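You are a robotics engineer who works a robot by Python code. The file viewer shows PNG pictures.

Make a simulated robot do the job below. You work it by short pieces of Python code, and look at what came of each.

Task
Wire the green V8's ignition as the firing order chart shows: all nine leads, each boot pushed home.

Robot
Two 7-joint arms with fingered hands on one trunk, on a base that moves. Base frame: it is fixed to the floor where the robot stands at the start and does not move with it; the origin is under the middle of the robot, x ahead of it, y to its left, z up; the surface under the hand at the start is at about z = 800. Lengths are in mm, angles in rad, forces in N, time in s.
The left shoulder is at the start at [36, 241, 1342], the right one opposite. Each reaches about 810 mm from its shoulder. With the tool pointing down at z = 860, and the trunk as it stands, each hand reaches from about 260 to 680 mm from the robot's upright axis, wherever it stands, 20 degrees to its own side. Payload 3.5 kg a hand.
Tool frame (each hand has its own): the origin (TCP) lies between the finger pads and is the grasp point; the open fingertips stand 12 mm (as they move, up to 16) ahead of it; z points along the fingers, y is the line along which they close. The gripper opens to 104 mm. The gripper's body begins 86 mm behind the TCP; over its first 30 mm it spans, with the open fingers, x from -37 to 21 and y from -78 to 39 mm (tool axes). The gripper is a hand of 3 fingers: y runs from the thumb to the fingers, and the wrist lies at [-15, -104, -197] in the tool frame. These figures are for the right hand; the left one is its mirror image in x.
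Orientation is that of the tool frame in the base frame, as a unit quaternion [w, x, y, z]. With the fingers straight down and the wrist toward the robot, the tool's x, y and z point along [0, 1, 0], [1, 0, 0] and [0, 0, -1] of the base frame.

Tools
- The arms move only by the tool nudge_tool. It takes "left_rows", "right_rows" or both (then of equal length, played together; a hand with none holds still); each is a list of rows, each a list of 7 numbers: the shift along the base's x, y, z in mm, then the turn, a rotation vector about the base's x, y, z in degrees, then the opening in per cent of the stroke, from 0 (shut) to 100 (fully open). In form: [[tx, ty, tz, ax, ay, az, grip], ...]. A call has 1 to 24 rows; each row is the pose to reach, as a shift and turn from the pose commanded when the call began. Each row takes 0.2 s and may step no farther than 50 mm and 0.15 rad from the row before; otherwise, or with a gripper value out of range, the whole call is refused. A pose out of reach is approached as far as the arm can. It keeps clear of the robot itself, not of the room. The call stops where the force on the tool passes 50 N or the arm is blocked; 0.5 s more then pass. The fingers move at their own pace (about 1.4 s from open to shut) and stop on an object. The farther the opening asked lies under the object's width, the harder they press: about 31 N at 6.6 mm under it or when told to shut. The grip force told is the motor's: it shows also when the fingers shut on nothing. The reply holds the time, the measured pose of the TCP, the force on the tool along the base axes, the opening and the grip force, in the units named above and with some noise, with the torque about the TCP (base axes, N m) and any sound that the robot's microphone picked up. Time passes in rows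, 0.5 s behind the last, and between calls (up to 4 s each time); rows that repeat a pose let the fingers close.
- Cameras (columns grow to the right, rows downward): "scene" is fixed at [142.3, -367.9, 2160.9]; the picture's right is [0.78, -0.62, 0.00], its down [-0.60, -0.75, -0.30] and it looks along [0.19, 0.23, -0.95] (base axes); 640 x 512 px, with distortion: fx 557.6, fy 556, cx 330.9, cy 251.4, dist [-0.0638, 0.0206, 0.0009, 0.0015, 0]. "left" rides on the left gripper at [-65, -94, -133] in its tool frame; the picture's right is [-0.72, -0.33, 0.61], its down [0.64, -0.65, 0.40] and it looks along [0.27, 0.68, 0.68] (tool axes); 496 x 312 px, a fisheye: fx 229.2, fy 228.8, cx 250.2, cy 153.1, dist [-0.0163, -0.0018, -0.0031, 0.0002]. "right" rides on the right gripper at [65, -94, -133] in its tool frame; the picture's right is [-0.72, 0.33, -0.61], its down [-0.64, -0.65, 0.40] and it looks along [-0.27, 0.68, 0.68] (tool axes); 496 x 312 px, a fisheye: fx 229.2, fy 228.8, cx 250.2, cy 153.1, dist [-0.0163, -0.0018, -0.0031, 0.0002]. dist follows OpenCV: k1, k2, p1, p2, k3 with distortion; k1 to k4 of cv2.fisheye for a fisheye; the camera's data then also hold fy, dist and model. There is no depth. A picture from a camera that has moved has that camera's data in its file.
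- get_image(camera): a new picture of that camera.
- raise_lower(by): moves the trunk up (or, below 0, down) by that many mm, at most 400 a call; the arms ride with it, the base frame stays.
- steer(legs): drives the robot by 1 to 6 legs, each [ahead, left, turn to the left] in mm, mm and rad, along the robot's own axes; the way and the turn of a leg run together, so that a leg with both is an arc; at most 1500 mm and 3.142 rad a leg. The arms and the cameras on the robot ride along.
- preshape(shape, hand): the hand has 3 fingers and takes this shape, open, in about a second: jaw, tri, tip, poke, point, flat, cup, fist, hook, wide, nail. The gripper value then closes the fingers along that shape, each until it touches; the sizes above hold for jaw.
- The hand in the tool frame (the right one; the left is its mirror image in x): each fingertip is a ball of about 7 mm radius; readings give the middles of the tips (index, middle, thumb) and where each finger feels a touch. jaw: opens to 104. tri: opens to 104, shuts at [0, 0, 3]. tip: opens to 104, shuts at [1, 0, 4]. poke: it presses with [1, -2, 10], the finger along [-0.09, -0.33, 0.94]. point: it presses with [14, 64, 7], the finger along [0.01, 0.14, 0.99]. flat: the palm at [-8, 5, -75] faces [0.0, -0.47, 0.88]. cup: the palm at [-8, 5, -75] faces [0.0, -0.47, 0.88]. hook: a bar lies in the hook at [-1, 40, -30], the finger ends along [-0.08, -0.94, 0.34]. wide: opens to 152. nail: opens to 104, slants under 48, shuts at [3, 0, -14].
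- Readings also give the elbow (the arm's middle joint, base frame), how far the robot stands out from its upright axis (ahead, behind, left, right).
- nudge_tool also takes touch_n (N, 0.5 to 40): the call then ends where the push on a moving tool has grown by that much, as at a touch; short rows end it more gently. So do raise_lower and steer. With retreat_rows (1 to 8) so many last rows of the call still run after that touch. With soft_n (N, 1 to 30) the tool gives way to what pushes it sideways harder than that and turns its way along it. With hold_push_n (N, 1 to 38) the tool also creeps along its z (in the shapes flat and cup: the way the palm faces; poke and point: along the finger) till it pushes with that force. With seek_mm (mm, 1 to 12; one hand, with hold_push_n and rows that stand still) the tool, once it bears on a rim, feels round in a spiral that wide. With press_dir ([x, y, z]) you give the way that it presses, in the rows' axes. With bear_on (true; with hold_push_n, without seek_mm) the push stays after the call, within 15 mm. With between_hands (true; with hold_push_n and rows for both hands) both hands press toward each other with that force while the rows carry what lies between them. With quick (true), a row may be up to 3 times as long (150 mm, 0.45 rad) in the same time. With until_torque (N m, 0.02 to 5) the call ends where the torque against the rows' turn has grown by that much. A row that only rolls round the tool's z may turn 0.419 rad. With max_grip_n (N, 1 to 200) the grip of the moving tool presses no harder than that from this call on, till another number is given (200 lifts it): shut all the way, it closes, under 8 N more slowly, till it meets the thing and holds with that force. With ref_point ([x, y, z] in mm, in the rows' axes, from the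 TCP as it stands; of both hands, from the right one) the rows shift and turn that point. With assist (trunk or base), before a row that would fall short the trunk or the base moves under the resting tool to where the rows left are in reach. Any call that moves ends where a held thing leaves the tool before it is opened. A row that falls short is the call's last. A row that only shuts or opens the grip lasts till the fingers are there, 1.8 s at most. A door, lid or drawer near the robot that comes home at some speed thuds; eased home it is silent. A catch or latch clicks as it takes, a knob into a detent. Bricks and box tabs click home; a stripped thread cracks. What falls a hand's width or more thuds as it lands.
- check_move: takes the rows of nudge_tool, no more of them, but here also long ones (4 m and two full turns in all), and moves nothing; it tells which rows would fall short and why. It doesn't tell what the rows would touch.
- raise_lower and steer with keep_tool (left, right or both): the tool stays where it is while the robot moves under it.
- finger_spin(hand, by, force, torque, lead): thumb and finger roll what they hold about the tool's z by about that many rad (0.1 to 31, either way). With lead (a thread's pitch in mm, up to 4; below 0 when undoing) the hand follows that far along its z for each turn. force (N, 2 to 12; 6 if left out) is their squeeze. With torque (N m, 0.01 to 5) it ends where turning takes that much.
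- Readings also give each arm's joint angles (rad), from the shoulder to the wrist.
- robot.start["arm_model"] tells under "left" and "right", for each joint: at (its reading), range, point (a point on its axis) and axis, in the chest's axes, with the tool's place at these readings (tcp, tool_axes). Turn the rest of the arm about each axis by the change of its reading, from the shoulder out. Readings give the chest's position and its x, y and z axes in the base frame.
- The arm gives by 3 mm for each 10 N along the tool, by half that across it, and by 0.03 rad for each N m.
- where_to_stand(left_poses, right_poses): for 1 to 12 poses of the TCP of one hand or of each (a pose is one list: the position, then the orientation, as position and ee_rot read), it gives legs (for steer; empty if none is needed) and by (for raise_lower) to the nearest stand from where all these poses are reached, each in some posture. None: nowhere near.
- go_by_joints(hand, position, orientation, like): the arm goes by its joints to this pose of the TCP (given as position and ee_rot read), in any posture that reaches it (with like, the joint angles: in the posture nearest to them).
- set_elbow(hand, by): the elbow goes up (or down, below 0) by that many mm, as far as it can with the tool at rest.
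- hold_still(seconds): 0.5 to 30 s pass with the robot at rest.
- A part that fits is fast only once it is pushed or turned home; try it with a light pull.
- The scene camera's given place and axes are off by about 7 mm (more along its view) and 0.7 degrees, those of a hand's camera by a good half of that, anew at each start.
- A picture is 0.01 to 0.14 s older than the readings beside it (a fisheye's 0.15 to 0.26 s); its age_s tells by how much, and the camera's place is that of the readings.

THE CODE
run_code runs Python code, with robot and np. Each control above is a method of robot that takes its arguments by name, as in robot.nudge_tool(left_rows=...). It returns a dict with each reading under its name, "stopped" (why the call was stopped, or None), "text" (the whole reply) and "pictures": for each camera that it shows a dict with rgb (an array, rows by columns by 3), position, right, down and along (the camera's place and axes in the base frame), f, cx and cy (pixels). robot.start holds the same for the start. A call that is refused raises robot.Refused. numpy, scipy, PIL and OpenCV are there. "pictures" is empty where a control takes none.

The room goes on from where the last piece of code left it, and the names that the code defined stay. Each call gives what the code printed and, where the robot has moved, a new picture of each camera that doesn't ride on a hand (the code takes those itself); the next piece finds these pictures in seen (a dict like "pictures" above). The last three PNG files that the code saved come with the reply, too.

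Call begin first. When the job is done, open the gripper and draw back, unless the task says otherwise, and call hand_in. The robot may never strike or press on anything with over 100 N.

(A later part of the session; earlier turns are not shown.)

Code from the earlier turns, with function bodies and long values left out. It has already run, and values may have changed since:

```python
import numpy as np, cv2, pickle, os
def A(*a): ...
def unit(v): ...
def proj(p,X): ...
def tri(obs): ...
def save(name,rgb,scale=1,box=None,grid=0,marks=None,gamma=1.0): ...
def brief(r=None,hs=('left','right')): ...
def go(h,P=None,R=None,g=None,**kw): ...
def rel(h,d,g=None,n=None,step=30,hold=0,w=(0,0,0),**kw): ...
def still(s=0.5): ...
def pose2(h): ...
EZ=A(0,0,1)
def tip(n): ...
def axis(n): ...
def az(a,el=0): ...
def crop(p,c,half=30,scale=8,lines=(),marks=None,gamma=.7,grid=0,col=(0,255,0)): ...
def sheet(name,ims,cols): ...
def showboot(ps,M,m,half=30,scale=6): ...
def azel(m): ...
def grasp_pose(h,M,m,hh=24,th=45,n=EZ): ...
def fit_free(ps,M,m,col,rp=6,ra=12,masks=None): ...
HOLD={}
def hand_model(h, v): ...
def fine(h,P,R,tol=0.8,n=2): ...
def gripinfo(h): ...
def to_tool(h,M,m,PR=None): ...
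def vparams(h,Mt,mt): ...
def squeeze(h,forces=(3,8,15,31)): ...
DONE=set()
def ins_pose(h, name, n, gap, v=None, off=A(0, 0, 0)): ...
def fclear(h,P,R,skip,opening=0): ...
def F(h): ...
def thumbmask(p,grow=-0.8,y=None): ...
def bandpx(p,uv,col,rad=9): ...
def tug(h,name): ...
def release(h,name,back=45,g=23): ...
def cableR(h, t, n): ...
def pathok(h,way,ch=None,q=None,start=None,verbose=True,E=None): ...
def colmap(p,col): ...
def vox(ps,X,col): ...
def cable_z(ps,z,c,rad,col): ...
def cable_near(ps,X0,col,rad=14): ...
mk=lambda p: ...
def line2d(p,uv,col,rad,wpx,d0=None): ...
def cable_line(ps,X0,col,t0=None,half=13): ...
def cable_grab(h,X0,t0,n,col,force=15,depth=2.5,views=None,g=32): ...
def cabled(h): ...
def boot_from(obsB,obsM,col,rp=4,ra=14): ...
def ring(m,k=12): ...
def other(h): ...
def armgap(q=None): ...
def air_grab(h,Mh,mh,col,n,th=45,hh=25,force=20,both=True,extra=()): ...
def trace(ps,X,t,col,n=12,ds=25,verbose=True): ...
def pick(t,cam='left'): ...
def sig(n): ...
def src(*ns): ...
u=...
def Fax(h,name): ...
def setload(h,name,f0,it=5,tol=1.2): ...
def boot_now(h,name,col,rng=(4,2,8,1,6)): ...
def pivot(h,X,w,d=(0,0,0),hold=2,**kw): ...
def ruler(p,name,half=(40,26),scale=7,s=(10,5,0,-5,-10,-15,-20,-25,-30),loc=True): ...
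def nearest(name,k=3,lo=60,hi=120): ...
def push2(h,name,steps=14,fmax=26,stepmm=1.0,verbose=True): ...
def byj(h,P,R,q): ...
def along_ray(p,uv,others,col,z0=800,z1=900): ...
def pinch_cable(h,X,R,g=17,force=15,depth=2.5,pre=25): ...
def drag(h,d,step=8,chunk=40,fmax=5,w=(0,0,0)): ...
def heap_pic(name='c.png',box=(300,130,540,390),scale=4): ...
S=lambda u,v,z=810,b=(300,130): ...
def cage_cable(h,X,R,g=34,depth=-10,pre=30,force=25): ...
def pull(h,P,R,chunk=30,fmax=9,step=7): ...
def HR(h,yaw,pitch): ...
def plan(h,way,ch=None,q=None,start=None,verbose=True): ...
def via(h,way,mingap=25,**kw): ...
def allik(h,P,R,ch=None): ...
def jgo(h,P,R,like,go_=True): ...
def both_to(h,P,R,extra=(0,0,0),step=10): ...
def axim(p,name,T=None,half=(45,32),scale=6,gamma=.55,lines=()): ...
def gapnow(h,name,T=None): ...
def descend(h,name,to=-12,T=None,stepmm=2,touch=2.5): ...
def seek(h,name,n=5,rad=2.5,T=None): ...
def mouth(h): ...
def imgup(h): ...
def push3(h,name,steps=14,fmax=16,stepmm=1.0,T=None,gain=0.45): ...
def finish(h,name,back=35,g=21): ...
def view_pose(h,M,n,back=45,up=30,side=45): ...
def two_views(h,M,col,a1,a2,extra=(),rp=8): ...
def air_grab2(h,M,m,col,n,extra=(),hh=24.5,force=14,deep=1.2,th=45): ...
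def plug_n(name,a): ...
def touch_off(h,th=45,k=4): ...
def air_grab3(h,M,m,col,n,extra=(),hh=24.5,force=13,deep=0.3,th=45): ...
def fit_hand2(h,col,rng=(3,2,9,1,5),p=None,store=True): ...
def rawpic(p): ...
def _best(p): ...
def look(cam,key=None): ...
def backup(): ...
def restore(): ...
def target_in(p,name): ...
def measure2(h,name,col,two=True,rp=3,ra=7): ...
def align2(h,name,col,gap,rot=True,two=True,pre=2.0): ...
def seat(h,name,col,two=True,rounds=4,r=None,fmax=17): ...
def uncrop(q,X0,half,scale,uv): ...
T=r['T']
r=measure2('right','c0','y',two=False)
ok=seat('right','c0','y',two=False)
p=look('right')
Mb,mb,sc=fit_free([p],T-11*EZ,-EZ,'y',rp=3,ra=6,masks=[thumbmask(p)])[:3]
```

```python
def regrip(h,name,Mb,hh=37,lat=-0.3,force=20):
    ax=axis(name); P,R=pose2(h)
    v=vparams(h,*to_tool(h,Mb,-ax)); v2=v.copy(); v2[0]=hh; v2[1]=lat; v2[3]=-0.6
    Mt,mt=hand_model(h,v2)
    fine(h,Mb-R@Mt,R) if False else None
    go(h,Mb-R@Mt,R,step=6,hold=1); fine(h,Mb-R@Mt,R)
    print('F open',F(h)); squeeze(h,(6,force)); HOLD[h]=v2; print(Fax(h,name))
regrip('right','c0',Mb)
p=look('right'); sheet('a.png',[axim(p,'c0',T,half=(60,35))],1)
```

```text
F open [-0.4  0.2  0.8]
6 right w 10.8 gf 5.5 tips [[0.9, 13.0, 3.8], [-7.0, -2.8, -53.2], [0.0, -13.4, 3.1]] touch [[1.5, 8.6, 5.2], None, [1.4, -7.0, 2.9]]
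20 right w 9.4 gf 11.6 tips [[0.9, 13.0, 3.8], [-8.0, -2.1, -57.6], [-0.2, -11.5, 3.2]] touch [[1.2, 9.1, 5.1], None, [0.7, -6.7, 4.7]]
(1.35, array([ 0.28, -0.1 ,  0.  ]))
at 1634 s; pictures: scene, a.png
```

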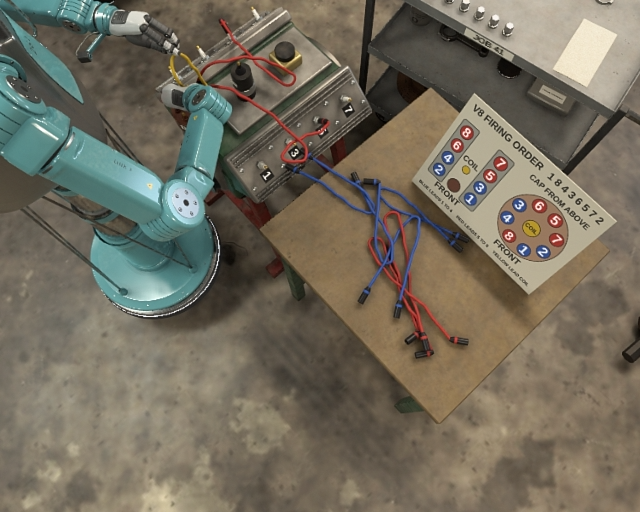

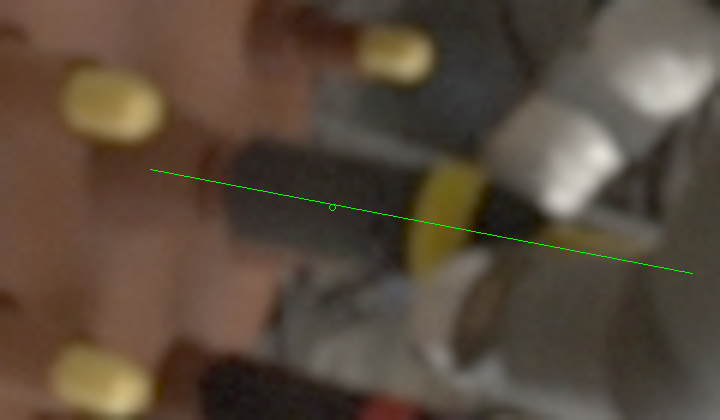

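```python
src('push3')
o=push3('right','c0',steps=12,fmax=19,T=T)
p=look('right'); sheet('a.png',[axim(p,'c0',T,half=(60,35))],1)
```

```text
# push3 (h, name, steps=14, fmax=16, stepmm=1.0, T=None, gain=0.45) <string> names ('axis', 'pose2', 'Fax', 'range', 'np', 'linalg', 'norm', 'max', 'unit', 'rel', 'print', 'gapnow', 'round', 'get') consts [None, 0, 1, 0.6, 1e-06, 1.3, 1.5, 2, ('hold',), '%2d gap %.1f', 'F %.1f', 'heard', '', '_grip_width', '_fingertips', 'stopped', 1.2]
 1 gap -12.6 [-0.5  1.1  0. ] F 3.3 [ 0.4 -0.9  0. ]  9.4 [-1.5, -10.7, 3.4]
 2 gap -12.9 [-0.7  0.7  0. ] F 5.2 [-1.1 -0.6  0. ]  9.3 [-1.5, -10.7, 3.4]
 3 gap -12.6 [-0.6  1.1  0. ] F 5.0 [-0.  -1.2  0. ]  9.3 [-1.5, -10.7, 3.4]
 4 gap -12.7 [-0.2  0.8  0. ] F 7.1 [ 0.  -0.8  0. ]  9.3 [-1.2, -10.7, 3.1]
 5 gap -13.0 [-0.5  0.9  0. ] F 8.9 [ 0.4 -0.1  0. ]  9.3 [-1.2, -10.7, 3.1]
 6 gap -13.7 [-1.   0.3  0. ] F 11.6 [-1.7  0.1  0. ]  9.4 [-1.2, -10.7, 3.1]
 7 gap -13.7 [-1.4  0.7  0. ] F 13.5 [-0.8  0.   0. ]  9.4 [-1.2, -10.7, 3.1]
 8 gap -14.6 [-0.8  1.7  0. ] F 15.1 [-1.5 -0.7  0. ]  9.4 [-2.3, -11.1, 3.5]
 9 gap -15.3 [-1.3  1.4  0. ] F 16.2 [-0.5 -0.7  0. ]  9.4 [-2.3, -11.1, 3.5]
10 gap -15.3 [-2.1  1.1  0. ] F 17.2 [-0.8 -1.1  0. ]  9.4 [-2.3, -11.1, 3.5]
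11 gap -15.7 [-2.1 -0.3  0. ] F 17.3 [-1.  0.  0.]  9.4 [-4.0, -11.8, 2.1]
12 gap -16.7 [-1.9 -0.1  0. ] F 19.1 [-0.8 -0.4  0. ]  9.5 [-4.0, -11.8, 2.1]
at 1643 s; pictures: scene, a.png
```

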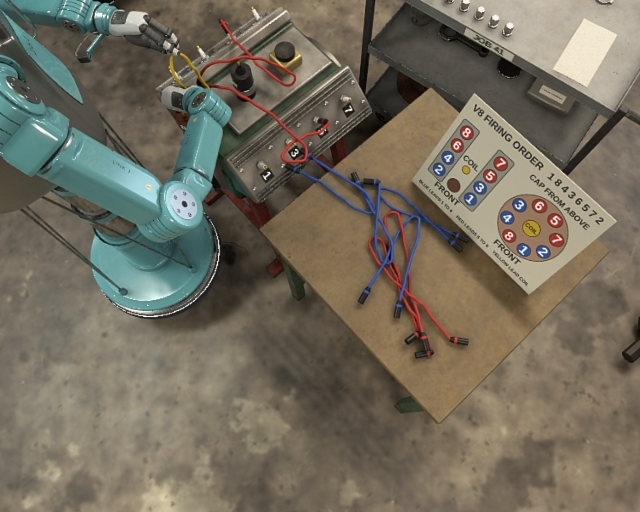

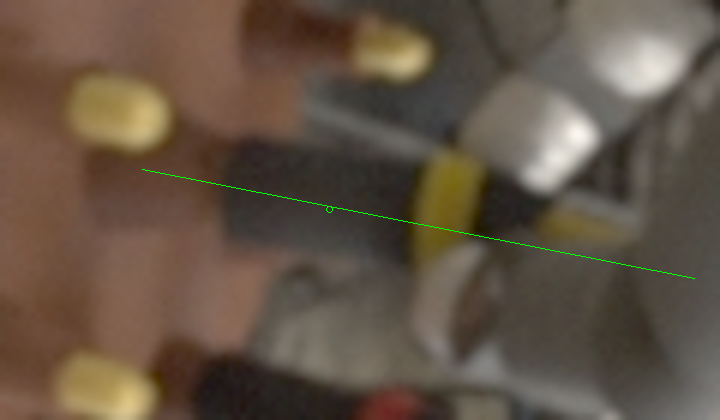

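```python
u=imgup('right'); u=unit(u-EZ*(u@EZ)); print(u)
ims=[]
for k in range(3):
    r=rel('right',-u*1.0,hold=2); print(Fax('right','c0'), r.get('heard',''), gapnow('right','c0',T))
    if 'snap' in str(r.get('heard','')): break
p=look('right'); sheet('a.png',[axim(p,'c0',T,half=(60,35))],1)
```

```text
Traceback (most recent call last):
  File "code235", line 1, in <module>
    u=imgup('right'); u=unit(u-EZ*(u@EZ)); print(u)
                               ~~^^~~~~~
ValueError: operands could not be broadcast together with shapes (3,) (2,)
at 1643 s; pictures: none, as the robot has not moved
```

```python
print(imgup('right'))
def upvec(h,name):
    p=look(h); ax=axis(name); los=unit(tip(name)-A(*p['position']))
    u=unit(np.cross(los,ax)); 
    if u@A(*p['down'])>0: u=-u
    return u
u=upvec('right','c0'); print(u)
for k in range(3):
    r=rel('right',-u*1.0,hold=2); print(Fax('right','c0'), r.get('heard',''), gapnow('right','c0',T))
    if 'snap' in str(r.get('heard','')): break
p=look('right'); sheet('a.png',[axim(p,'c0',T,half=(60,35))],1)
```

```text
(array([-0.98,  0.21, -0.01]), array([ 0.19,  0.87, -0.46]))
[-0.98  0.19 -0.  ]
(19.05, array([-1.2, -0.4,  0. ]))  -16.909084443760776
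(18.95, array([-1.69, -0.53,  0.  ]))  -16.819279154020137
(18.79, array([-1.88, -1.01,  0.  ]))  -16.89662811255789
at 1645 s; pictures: scene, a.png
```

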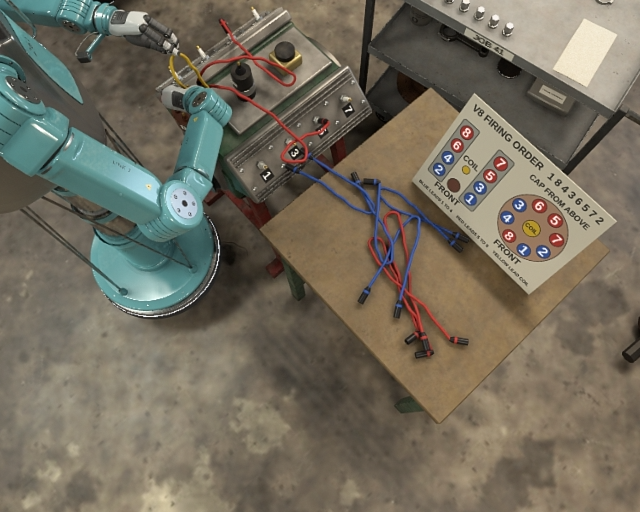

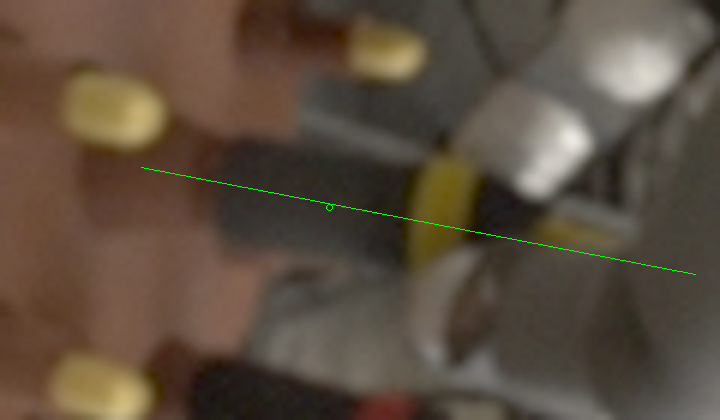

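```python
o=push2('right','c0',steps=5,fmax=23)
p=look('right'); sheet('a.png',[axim(p,'c0',T,half=(60,35))],1); print(F('left'))
```

```text
1 went 0.3 [-0.1  0.4  0. ] F 20.0 [-2.4 -1.6  0. ]  9.6 19.9 [-4.0, -11.8, 2.1]
 2 went 1.1 [ 0.2 -0.9  0. ] F 21.7 [-2.  -0.9  0. ]  9.6 20.1 [-4.8, -10.4, 1.9]
 3 went 1.5 [ 0.6 -1.1  0. ] F 21.6 [-2.5  0.   0. ]  9.7 20.2 [-5.7, -9.4, 1.8]
 4 went 1.7 [ 0.7 -1.2  0. ] F 22.4 [-1.9 -0.3  0. ]  9.7 19.8 [-5.7, -9.4, 1.8]
 5 went 3.0 [-0.  -1.4  0. ] F 23.6 [-2.6 -1.5  0. ]  9.8 19.8 [-5.6, -10.0, 1.9]
[0.01 0.02 0.29]
at 1649 s; pictures: scene, a.png
```

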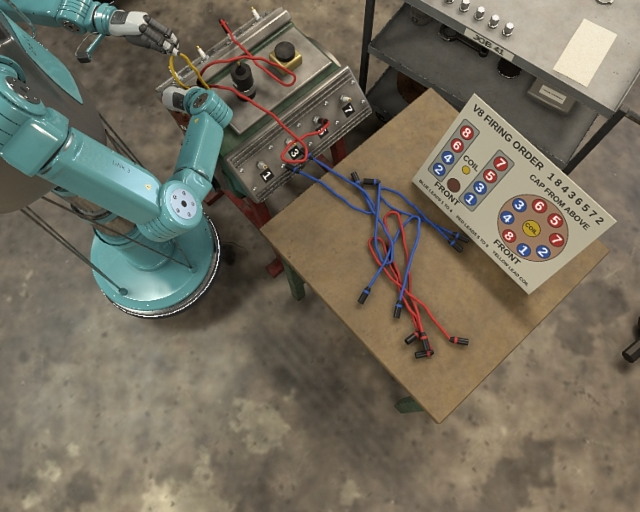

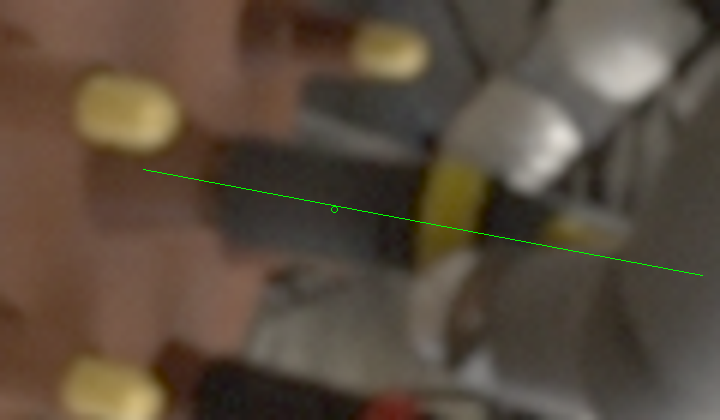

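```python
setload('right','c0',20)
def wig(h,name,dirs,T=None):
    for d in dirs:
        r=rel(h,A(*d),hold=2); f=Fax(h,name); print(np.round(d,1),'F %.1f'%f[0],f[1].round(1), r.get('heard',''), 'gap %.1f'%gapnow(h,name,T))
        if 'snap' in str(r.get('heard','')): return True
    return False
ok=wig('right','c0',[(0,-1.2,0)]*3+[(0,1.2,0)]*6,T)
p=look('right'); sheet('a.png',[axim(p,'c0',T,half=(60,50))],1); print(F('left'))
```

```text
[ 0.  -1.2  0. ] F 18.8 [-1.6  0.7  0. ]  gap -20.2
[ 0.  -1.2  0. ] F 16.3 [-1.9  1.4  0. ] snap gap -20.2
[ 0.03 -0.28  0.16]
at 1652 s; pictures: scene, a.png
```

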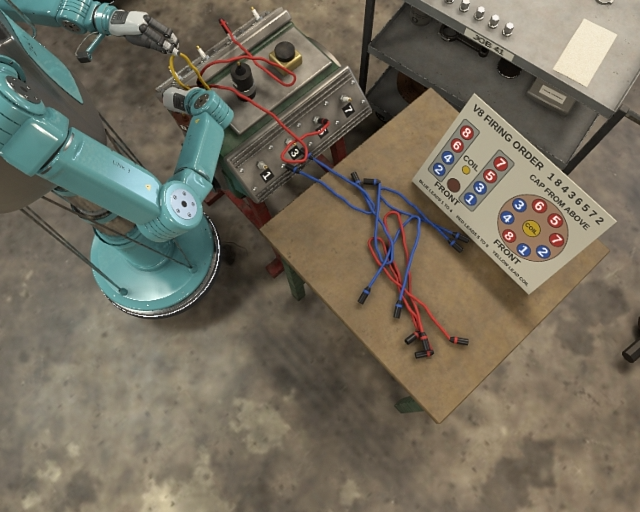

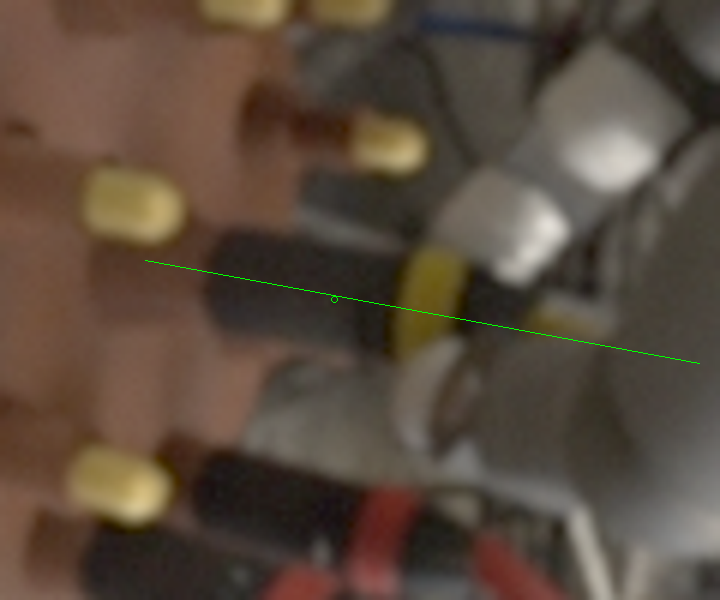

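```python
o=push2('right','c0',steps=3,fmax=19.5)
ok=finish('right','c0',back=30,g=21); print(ok,DONE)
p=look('right'); sheet('a.png',[ruler(p,'c0')],1); save('b.png',p['rgb'],2); print(F('left'))
```

```text
1 went 0.4 [-0.3 -0.1  0. ] F 18.1 [-1.4  0.2  0. ]  9.8 20.1 [-4.3, -9.5, 1.9]
 2 went 1.0 [-0.6  0.8  0. ] F 20.9 [-2.4  0.6  0. ]  9.8 19.8 [-4.3, -9.5, 1.9]
home push 20.8
pull -2.0 moved 4.7 
NOT HELD?
False {'c5', 'p6', 'p5', 'c6'}
c0 [2.4 1.  2. ] {'c4': [0.0, -0.3], 'c8': [0.6, 0.1], 'c1': [-0.0, 0.3], 'c2': [-0.3, -0.0], 'c7': [-0.1, -0.2]} dist 190 view 67
[-0.35 -0.3   0.1 ]
at 1661 s; pictures: scene, a.png, b.png
```

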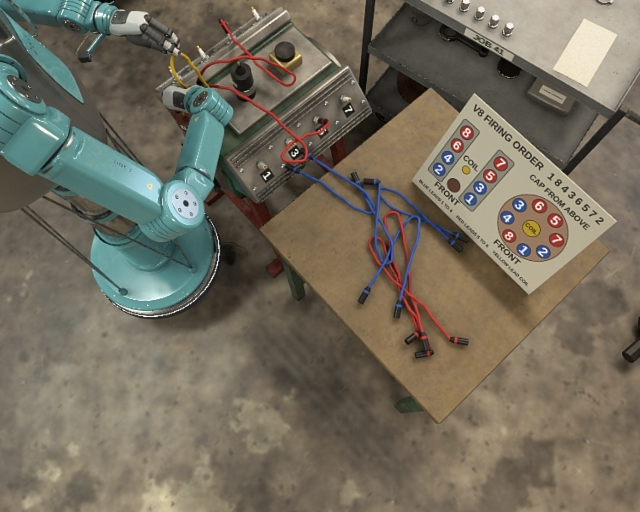

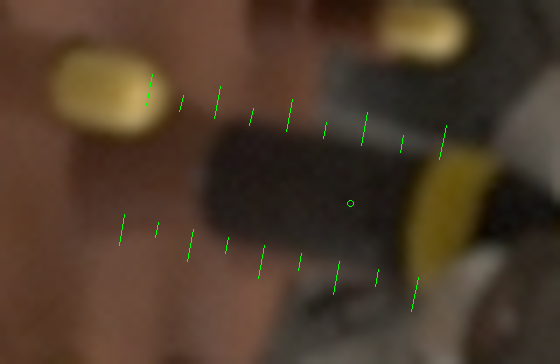

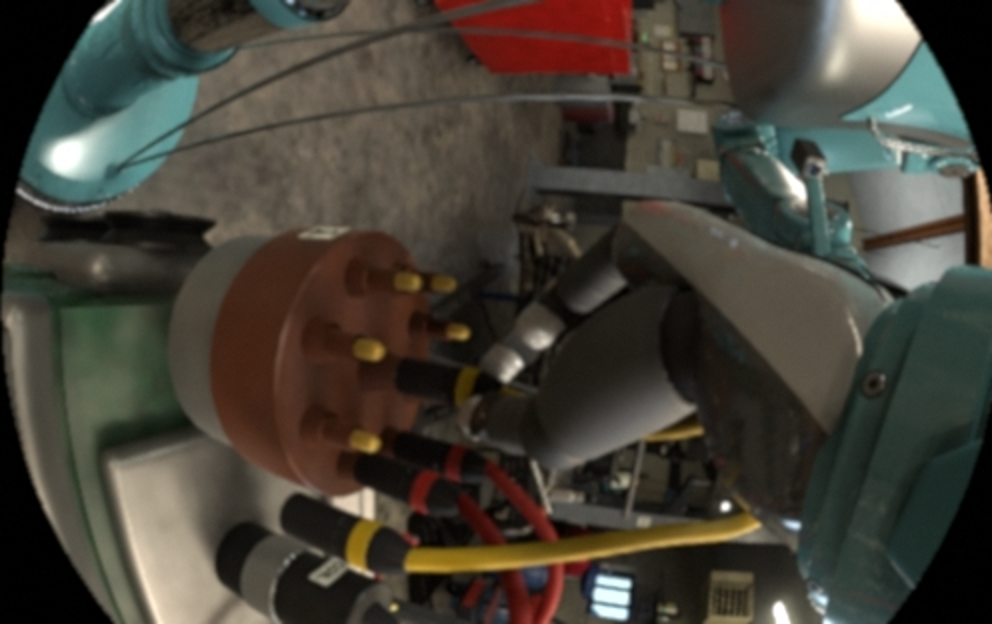

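```python
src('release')
rel('right',(0,0,0),g=24,hold=4,max_grip_n=200)
P,R=pose2('right'); d=unit(-R[:,2]*0.8+0.35*EZ)
r=rel('right',d*45,n=6,touch_n=4); print(r['stopped'],F('right'),F('left')); DONE.add('c0')
still(0.6); pr=look('right'); pl=look('left')
save('b.png',np.hstack([pl['rgb'],pr['rgb']]),2); sheet('a.png',[ruler(pr,'c0')],1); brief()
```

```text
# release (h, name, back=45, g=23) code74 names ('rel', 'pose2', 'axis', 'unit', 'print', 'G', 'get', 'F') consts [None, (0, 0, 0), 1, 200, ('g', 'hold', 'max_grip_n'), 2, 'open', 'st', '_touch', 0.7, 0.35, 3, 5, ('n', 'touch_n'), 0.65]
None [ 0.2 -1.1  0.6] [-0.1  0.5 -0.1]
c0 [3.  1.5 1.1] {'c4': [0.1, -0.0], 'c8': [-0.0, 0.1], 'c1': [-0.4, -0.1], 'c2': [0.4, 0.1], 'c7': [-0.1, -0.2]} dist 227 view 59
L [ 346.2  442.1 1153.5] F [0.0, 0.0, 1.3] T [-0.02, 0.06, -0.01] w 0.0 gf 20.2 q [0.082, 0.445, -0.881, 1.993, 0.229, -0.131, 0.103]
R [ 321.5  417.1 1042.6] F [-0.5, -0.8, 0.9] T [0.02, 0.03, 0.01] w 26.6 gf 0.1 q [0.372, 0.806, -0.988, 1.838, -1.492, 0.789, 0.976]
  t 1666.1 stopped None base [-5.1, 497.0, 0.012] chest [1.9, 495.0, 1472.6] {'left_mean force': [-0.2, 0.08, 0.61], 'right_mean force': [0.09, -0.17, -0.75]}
at 1666 s; pictures: scene, b.png, a.png
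```

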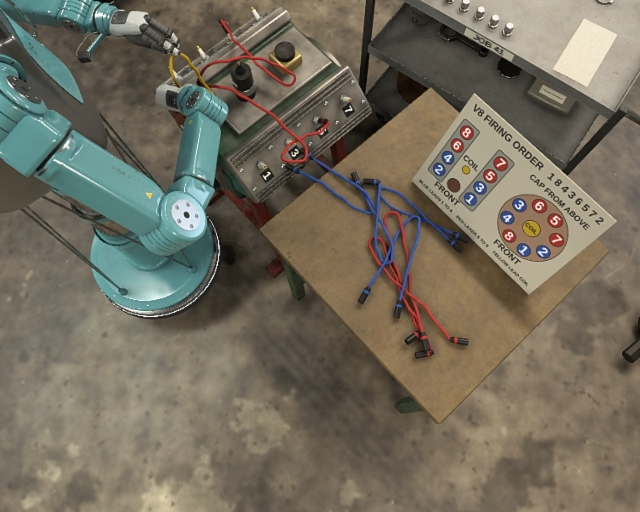

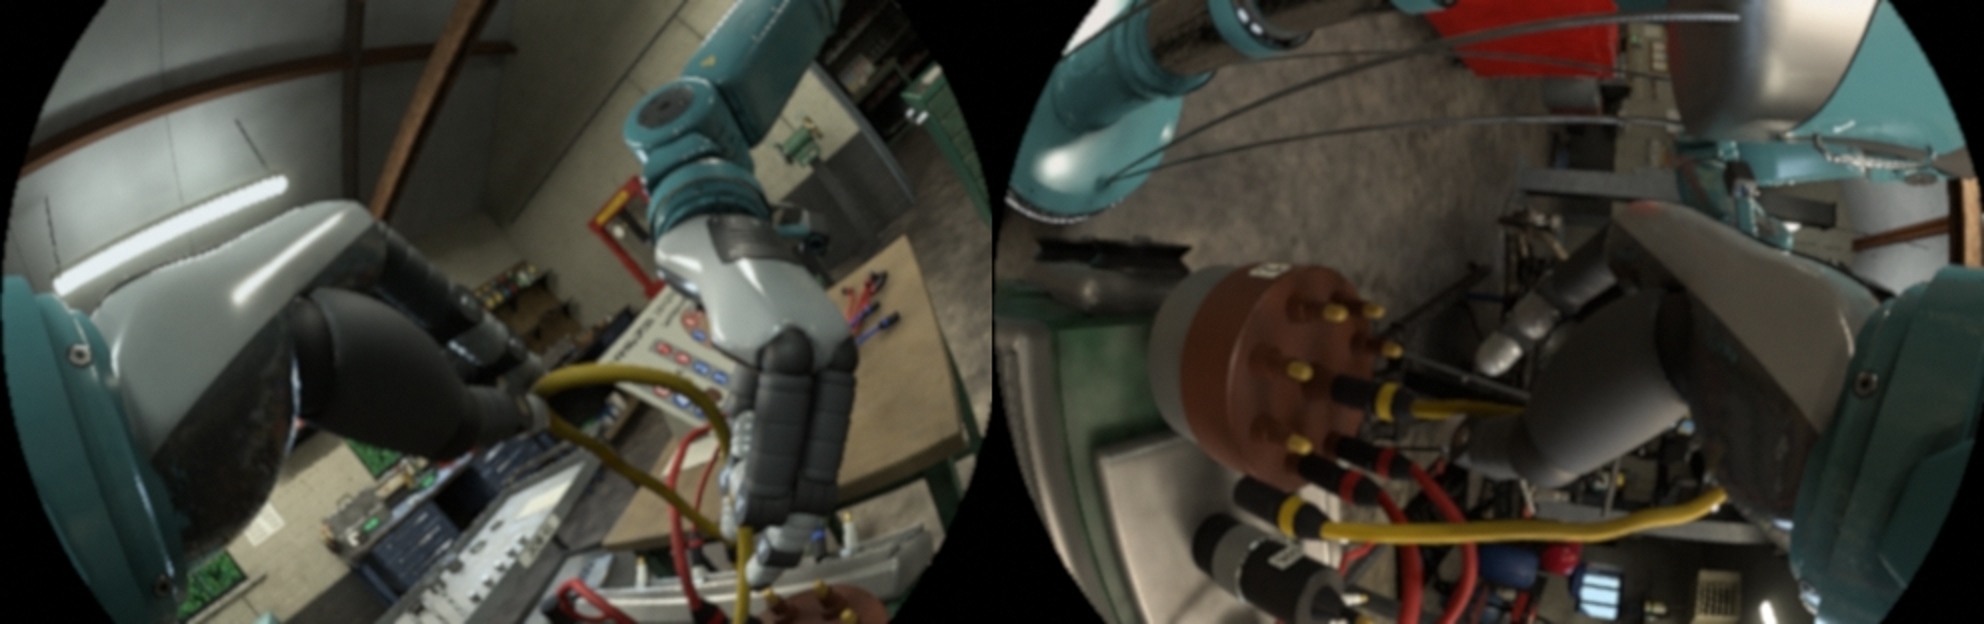

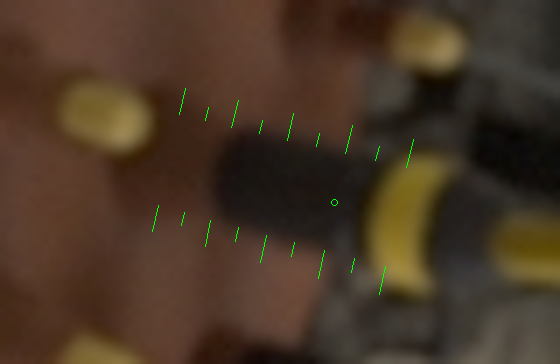

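```python
uv1=bandpx(p,(362/2,545/2),'y'); uv2=bandpx(pr,((1290-992)/2,512/2),'y'); print(uv1,uv2)
print(tri([(p,uv1),(pr,uv2)]))
sc=look('scene'); save('a.png',sc['rgb'],6,box=(150,20,310,150),grid=10)
for a in (200,225,250,270,290):
    P,R=ins_pose('right','coil',az(a),-17,v=A(25,-1,42,-1,0)); print(a,end=' '); plan('right',[(P+60*EZ,R),(P,R)])
```

```text
[178.65 271.76] [147.69 256.79]
(array([378.3 , 367.35, 989.23]), array([[ 0.61, -2.47],
       [-0.97,  3.12]]))
200 right path: margin 0.75 clear 63 armgap 75 [ 0.6  0.4 -1.1  1.2 -1.6  0.6  1.1]
225 right path: margin 0.69 clear 63 armgap 81 [ 0.7  0.3 -1.   0.8 -1.3  1.   0.5]
250 right path fails in leg 1 [486. 444. 987.] [ 1.   -0.03 -1.15  0.05 -1.2   1.51 -0.07]
270 right path fails in leg 0 [ 487.  443. 1047.] [ 1.14 -0.07 -1.26  0.05 -1.25  1.78 -0.18]
290 right path fails in leg 0 [ 455.  438. 1046.] [ 1.12 -0.08 -1.31  0.05 -1.26  1.83 -0.26]
at 1666 s; pictures: a.png
```

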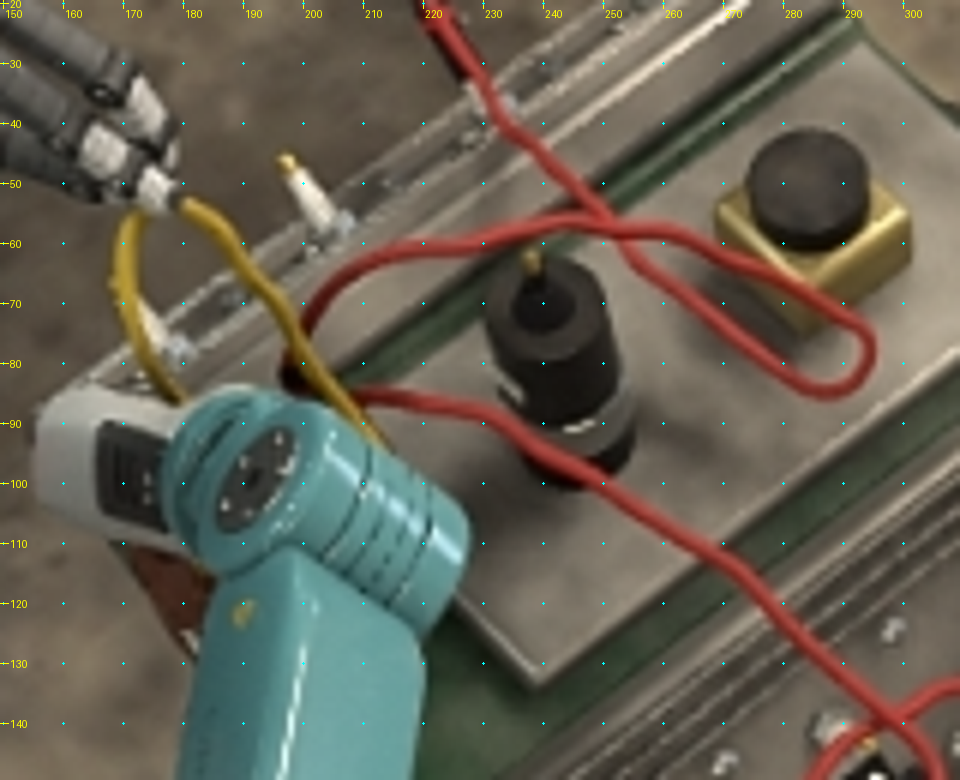

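```python
P,R=pose2('right')
via('right',[(P+A(-15,-65,10),R)])
Pl,Rl=pose2('left'); pull('left',Pl+A(5,-24,7),Rl,chunk=12,fmax=3)
still(1.0); p1=look('right')
uv=proj(p1,A(383,343,996)); print(uv)
save('b.png',p1['rgb'],2,marks=[uv]); brief()
```

```text
right path: margin 0.62 clear 143 armgap 141 [ 0.3  1.  -0.9  1.9 -1.3  0.8  0.8]
[ 349.  434. 1158.] [ 0.2 -0.6  0.2] [0.  0.3 0.3] sp 9.3  196
[ 351.  426. 1158.] [-0.1 -0.2  0.5] [ 0.4 -0.1  0.1] sp 9.3  196
[ 354.  416. 1162.] [ 0.  -0.2  0.2] [-0.1  0.   0.4] sp 9.2  194
[[172.52 260.1 ]]
Traceback (most recent call last):
  File "code242", line 6, in <module>
    save('b.png',p1['rgb'],2,marks=[uv]); brief()
    ~~~~^^^^^^^^^^^^^^^^^^^^^^^^^^^^^^^^
IndexError: index 1 is out of bounds for axis 0 with size 1
at 1672 s; pictures: scene
```

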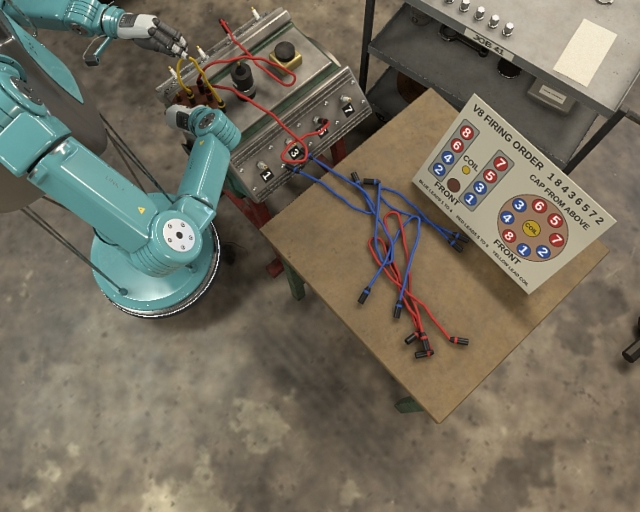

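```python
sc=look('scene')
save('b.png',p1['rgb'],2,marks=uv); save('a.png',sc['rgb'],8,box=(170,60,270,140),grid=10,marks=proj(sc,A(383,343,996))); brief()
```

```text
L [ 352.8  416.9 1161.4] F [-0.8, -0.3, 0.4] T [0.0, 0.02, 0.0] w 0.0 gf 19.8 q [0.11, 0.358, -0.892, 1.963, 0.209, -0.188, 0.091]
R [ 307.8  350.8 1053.1] F [-0.2, -0.3, 0.2] T [0.0, -0.02, 0.01] w 26.6 gf 0.0 q [0.283, 0.993, -0.892, 1.89, -1.297, 0.819, 0.796]
  t 1671.9 stopped None base [-5.1, 497.0, 0.012] chest [1.9, 495.0, 1472.6] {'left_mean force': [-0.57, -0.39, 0.62], 'right_mean force': [0.13, 0.08, 0.11]}
at 1672 s; pictures: b.png, a.png
```

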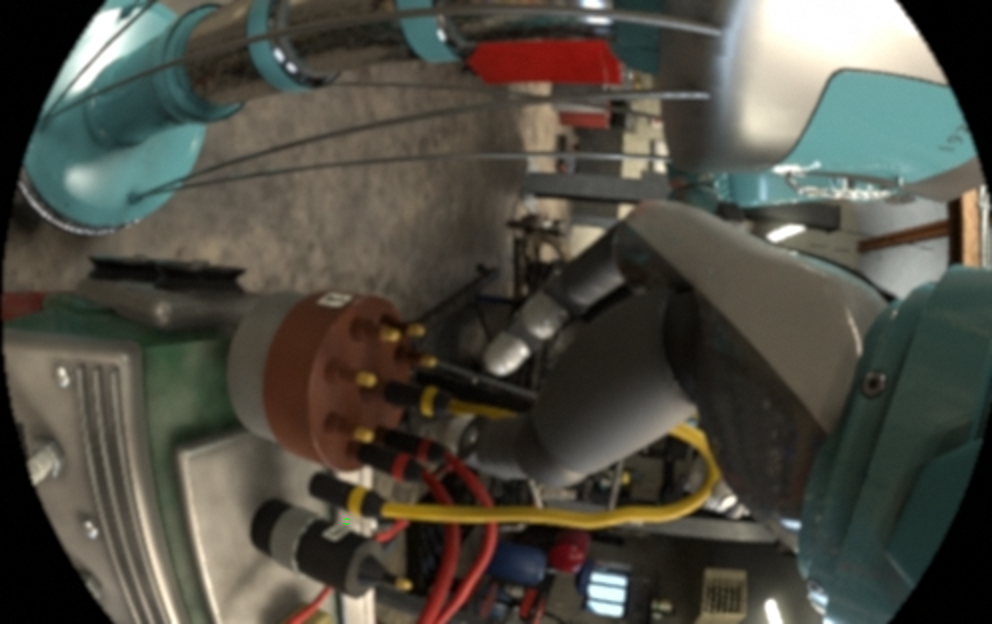

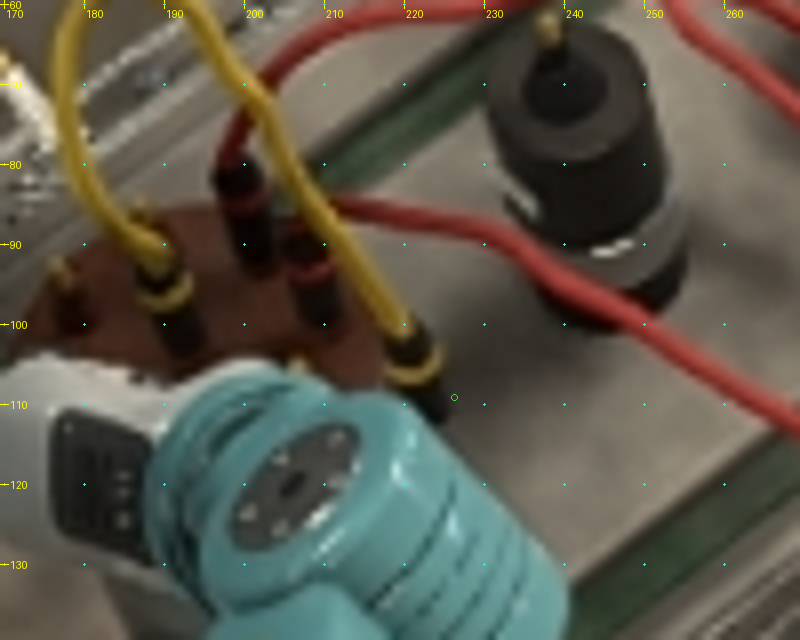

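```python
B,e=tri([(sc,(221.3,104.6)),(p1,bandpx(p1,(178,250),'y'))]); print(B,e)
M=B-31*EZ
out=two_views('right',M,'y',205,245,extra=(p1,)); print(out if not isinstance(out,tuple) else [type(o) for o in out])
```

```text
[383.33 366.63 986.09] [[ 0.31  0.01]
 [ 0.07 -0.12]]
right path: margin 0.65 clear 124 armgap 150 [ 0.1  1.  -0.8  1.8 -1.2  0.5  0.7]
right path: margin 0.77 clear 108 armgap 165 [ 0.2  1.  -0.8  1.7 -1.3  0.5  0.8]
right path: margin 0.59 clear 116 armgap 171 [ 0.7  0.7 -1.   1.  -1.2  1.4  0.2]
boot [384.8 369.7 958.2] (117.4, -88.9) score 30.2
[<class 'numpy.ndarray'>, <class 'numpy.ndarray'>, <class 'list'>]
at 1679 s; pictures: scene, a.png
```

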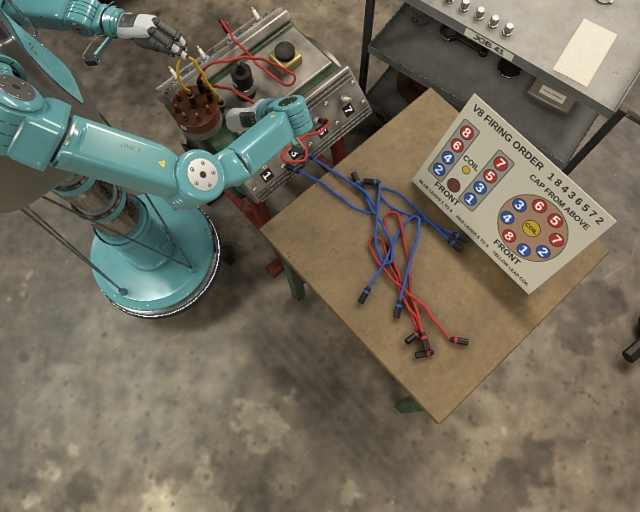

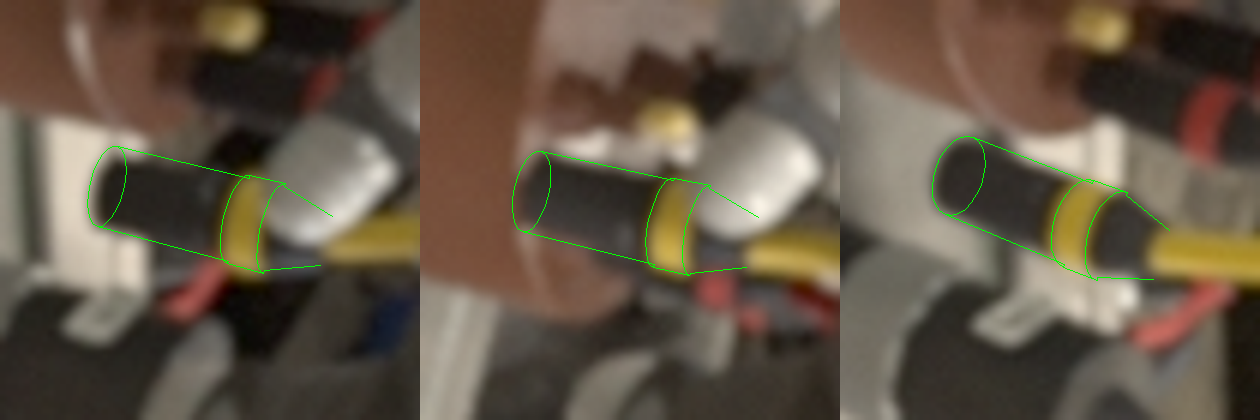

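```python
M,m,views=out
for a in (225,235,245):
    P,R=grasp_pose('right',M,m,hh=24.5,th=45,n=az(a)); print(a,fclear('right',P,R,None,opening=8))
air_grab3('right',M,m,'y',az(235),extra=views); print(F('left'),F('right'))
```

```text
225 (10.8, 'c7')
235 (11.7, 'c7')
245 (13.2, 'c7')
right path: margin 0.87 clear 91 armgap 189 [ 0.4  0.7 -0.9  1.3 -1.2  1.1  0.3]
boot [384.6 369.1 959. ] (201.7, -89.4) score 25.3 in tool [23.   2.8 46.6  1.  -0.7]
4 right w 10.7 gf 4.1 tips [[1.0, 12.7, 4.6], [-9.2, -4.0, -51.2], [0.0, -14.9, 2.9]] touch [[-0.9, 6.5, 4.5], None, [1.0, -9.6, 4.2]]
touch offset -1.1490485194281395 16.125
4 right w 9.7 gf 4.1 tips [[0.7, 12.8, 4.3], [-8.8, -4.0, -52.4], [0.0, -14.8, 2.6]] touch [[-0.2, 6.4, 3.1], None, [1.7, -8.4, 3.9]]
touch offset 0.6098795987733974 15.7
13 right w 11.6 gf 6.5 tips [[1.3, 9.9, 3.9], [-7.8, -3.5, -58.8], [-0.2, -14.1, 3.6]] touch [[0.8, 6.9, 2.6], None, [1.4, -8.9, 3.1]]
(1.2727922061357857, 16.725)
right in hand: hh,off,theta,y,yaw [24.25  0.45 49.21  0.38  0.93] score 21.0 touch [[1.4, 8.2, 3.1], None, [1.3, -9.0, 2.9]] 
[ 0.17 -0.46  0.02] [ 0.43 -0.12  0.07]
at 1695 s; pictures: scene, a.png
```

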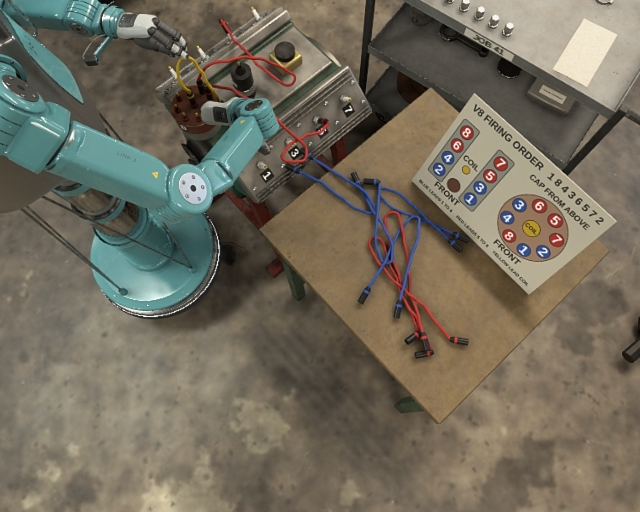

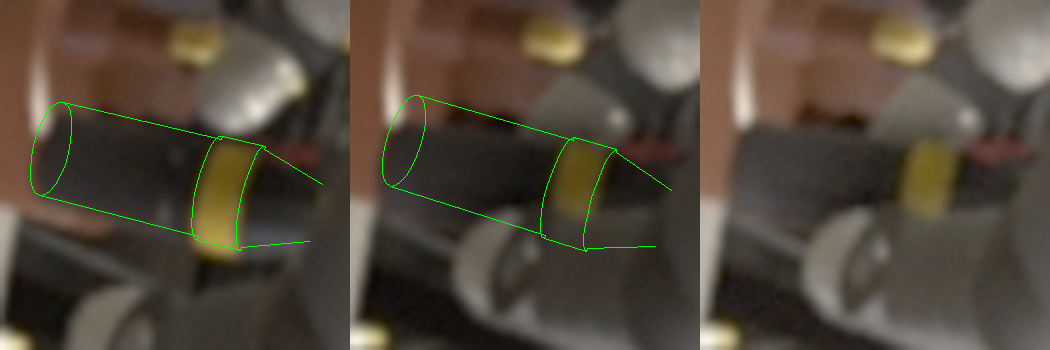

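```python
still(0.6); gripinfo('right'); p=look('right')
HOLD['right']=A(24.3,0.4,36,-0.5,0)
v=fit_hand2('right','y',rng=(3,2,12,1,6),p=p); print(HOLD['right'])
P,R=pose2('right'); Mt,mt=hand_model('right',HOLD['right']); print(P+R@Mt, azel(R@mt))
sheet('a.png',showboot([p],P+R@Mt,R@mt,half=40,scale=8)+[crop(p,proj(p,P)[0],40,8,gamma=0.5)],2)
```

```text
right w 10.3 gf 6.4 tips [[1.4, 12.0, 3.8], [-7.8, -3.5, -58.8], [-0.2, -14.1, 3.6]] touch [[0.4, 7.9, 3.3], None, [1.1, -9.1, 3.1]]
right hold [24.1  0.4 48.1  0.6  1.1] gf 6.4
[24.13  0.37 48.1   0.58  1.09]
[384.12 370.54 958.9 ] (191.0, -87.0)
at 1696 s; pictures: scene, a.png
```

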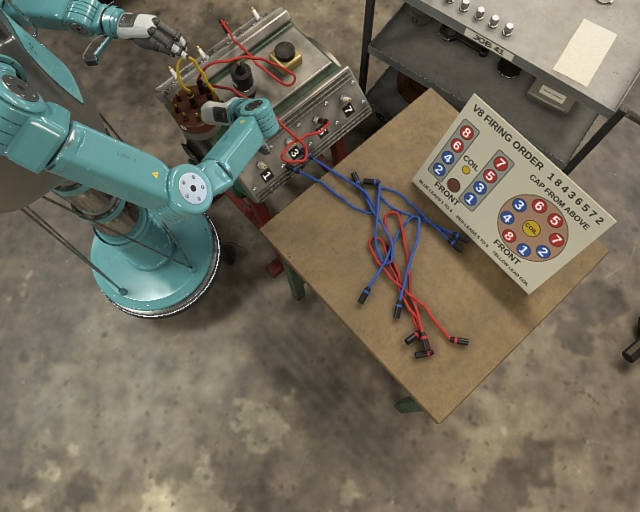

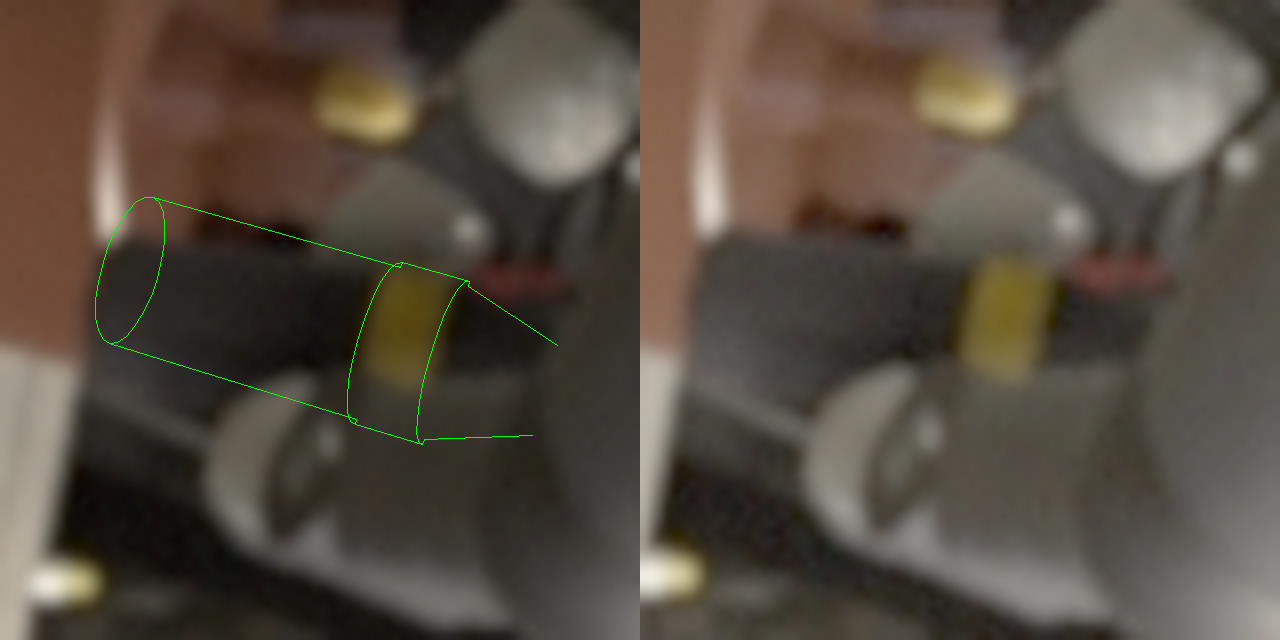

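```python
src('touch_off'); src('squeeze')
rel('right',(0,0,0),g=24,hold=3,max_grip_n=200); still(1.0)
p=look('right'); P,R=pose2('right')
Mb,mb,scr=fit_free([p]+views,M,m,'y',rp=3,ra=6,masks=[thumbmask(p)]+[None]*len(views))[:3]
print(Mb,azel(mb),vparams('right',*to_tool('right',Mb,mb)))
sheet('a.png',showboot([p],Mb,mb,half=40,scale=8),2)
```

```text
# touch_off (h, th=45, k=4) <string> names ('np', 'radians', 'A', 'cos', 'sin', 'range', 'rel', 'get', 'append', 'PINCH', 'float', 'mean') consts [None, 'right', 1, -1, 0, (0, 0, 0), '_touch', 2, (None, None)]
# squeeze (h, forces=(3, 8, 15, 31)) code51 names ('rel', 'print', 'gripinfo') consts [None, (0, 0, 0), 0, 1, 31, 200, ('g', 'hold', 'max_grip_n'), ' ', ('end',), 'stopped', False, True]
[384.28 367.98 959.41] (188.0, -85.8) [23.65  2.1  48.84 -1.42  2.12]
at 1699 s; pictures: scene, a.png
```

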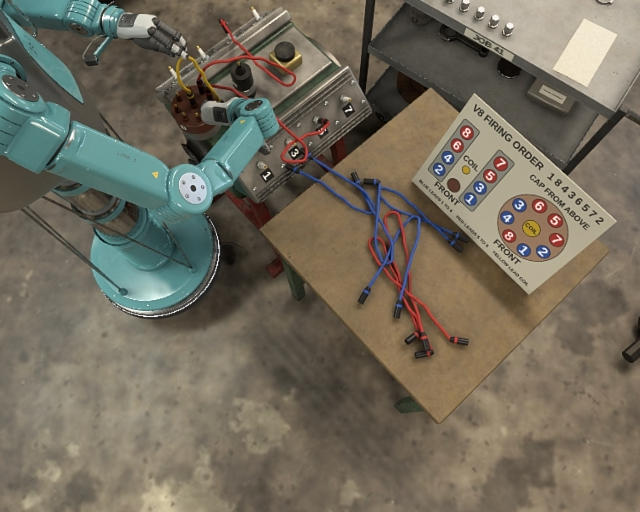

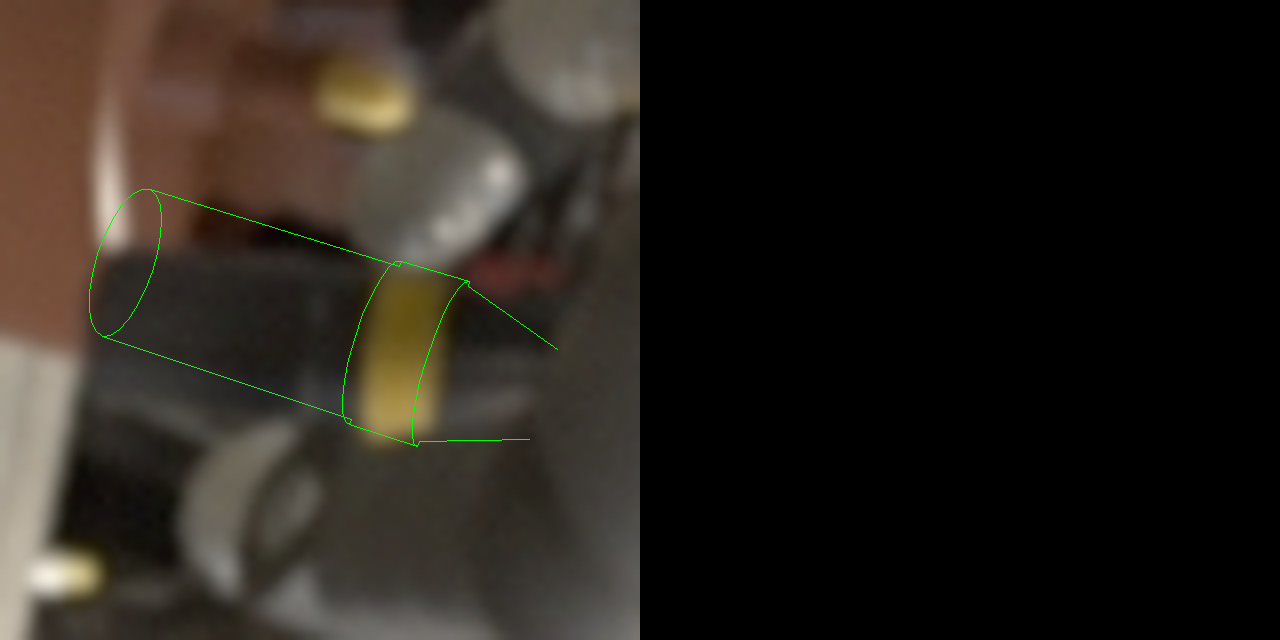

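```python
rel('right',-az(235)*2.2+A(0,0,-0.5),hold=2)
squeeze('right',(4,)); print(touch_off('right',th=38))
squeeze('right',(8,13)); print(touch_off('right',th=38)); still(0.5); gripinfo('right')
p=look('right'); P,R=pose2('right')
sheet('a.png',[crop(p,proj(p,P)[0],40,8,gamma=0.5)],2)
```

```text
4 right w 14.0 gf 4.2 tips [[1.2, 13.6, 4.1], [-8.0, -3.0, -50.6], [-0.6, -13.6, 2.5]] touch [[1.1, 8.9, 3.3], None, [1.6, -6.7, 2.1]]
(1.694556554544326, 15.475000000000001)
8 right w 12.9 gf 8.1 tips [[0.1, 12.5, 3.4], [-8.2, -3.2, -58.0], [-0.6, -13.6, 2.5]] touch [[1.3, 9.7, 2.4], None, [2.4, -7.1, 1.8]]
13 right w 12.1 gf 13.5 tips [[0.9, 13.2, 3.9], [-8.2, -3.2, -58.0], [1.5, -12.4, 2.4]] touch [[1.3, 9.2, 3.2], None, [1.6, -6.6, 2.8]]
(1.673012894759193, 16.35)
right w 12.5 gf 13.1 tips [[0.9, 13.2, 3.9], [-8.2, -3.2, -58.0], [1.9, -11.8, 2.5]] touch [[0.8, 8.7, 2.9], None, [1.3, -6.4, 1.7]]
at 1706 s; pictures: scene, a.png
```

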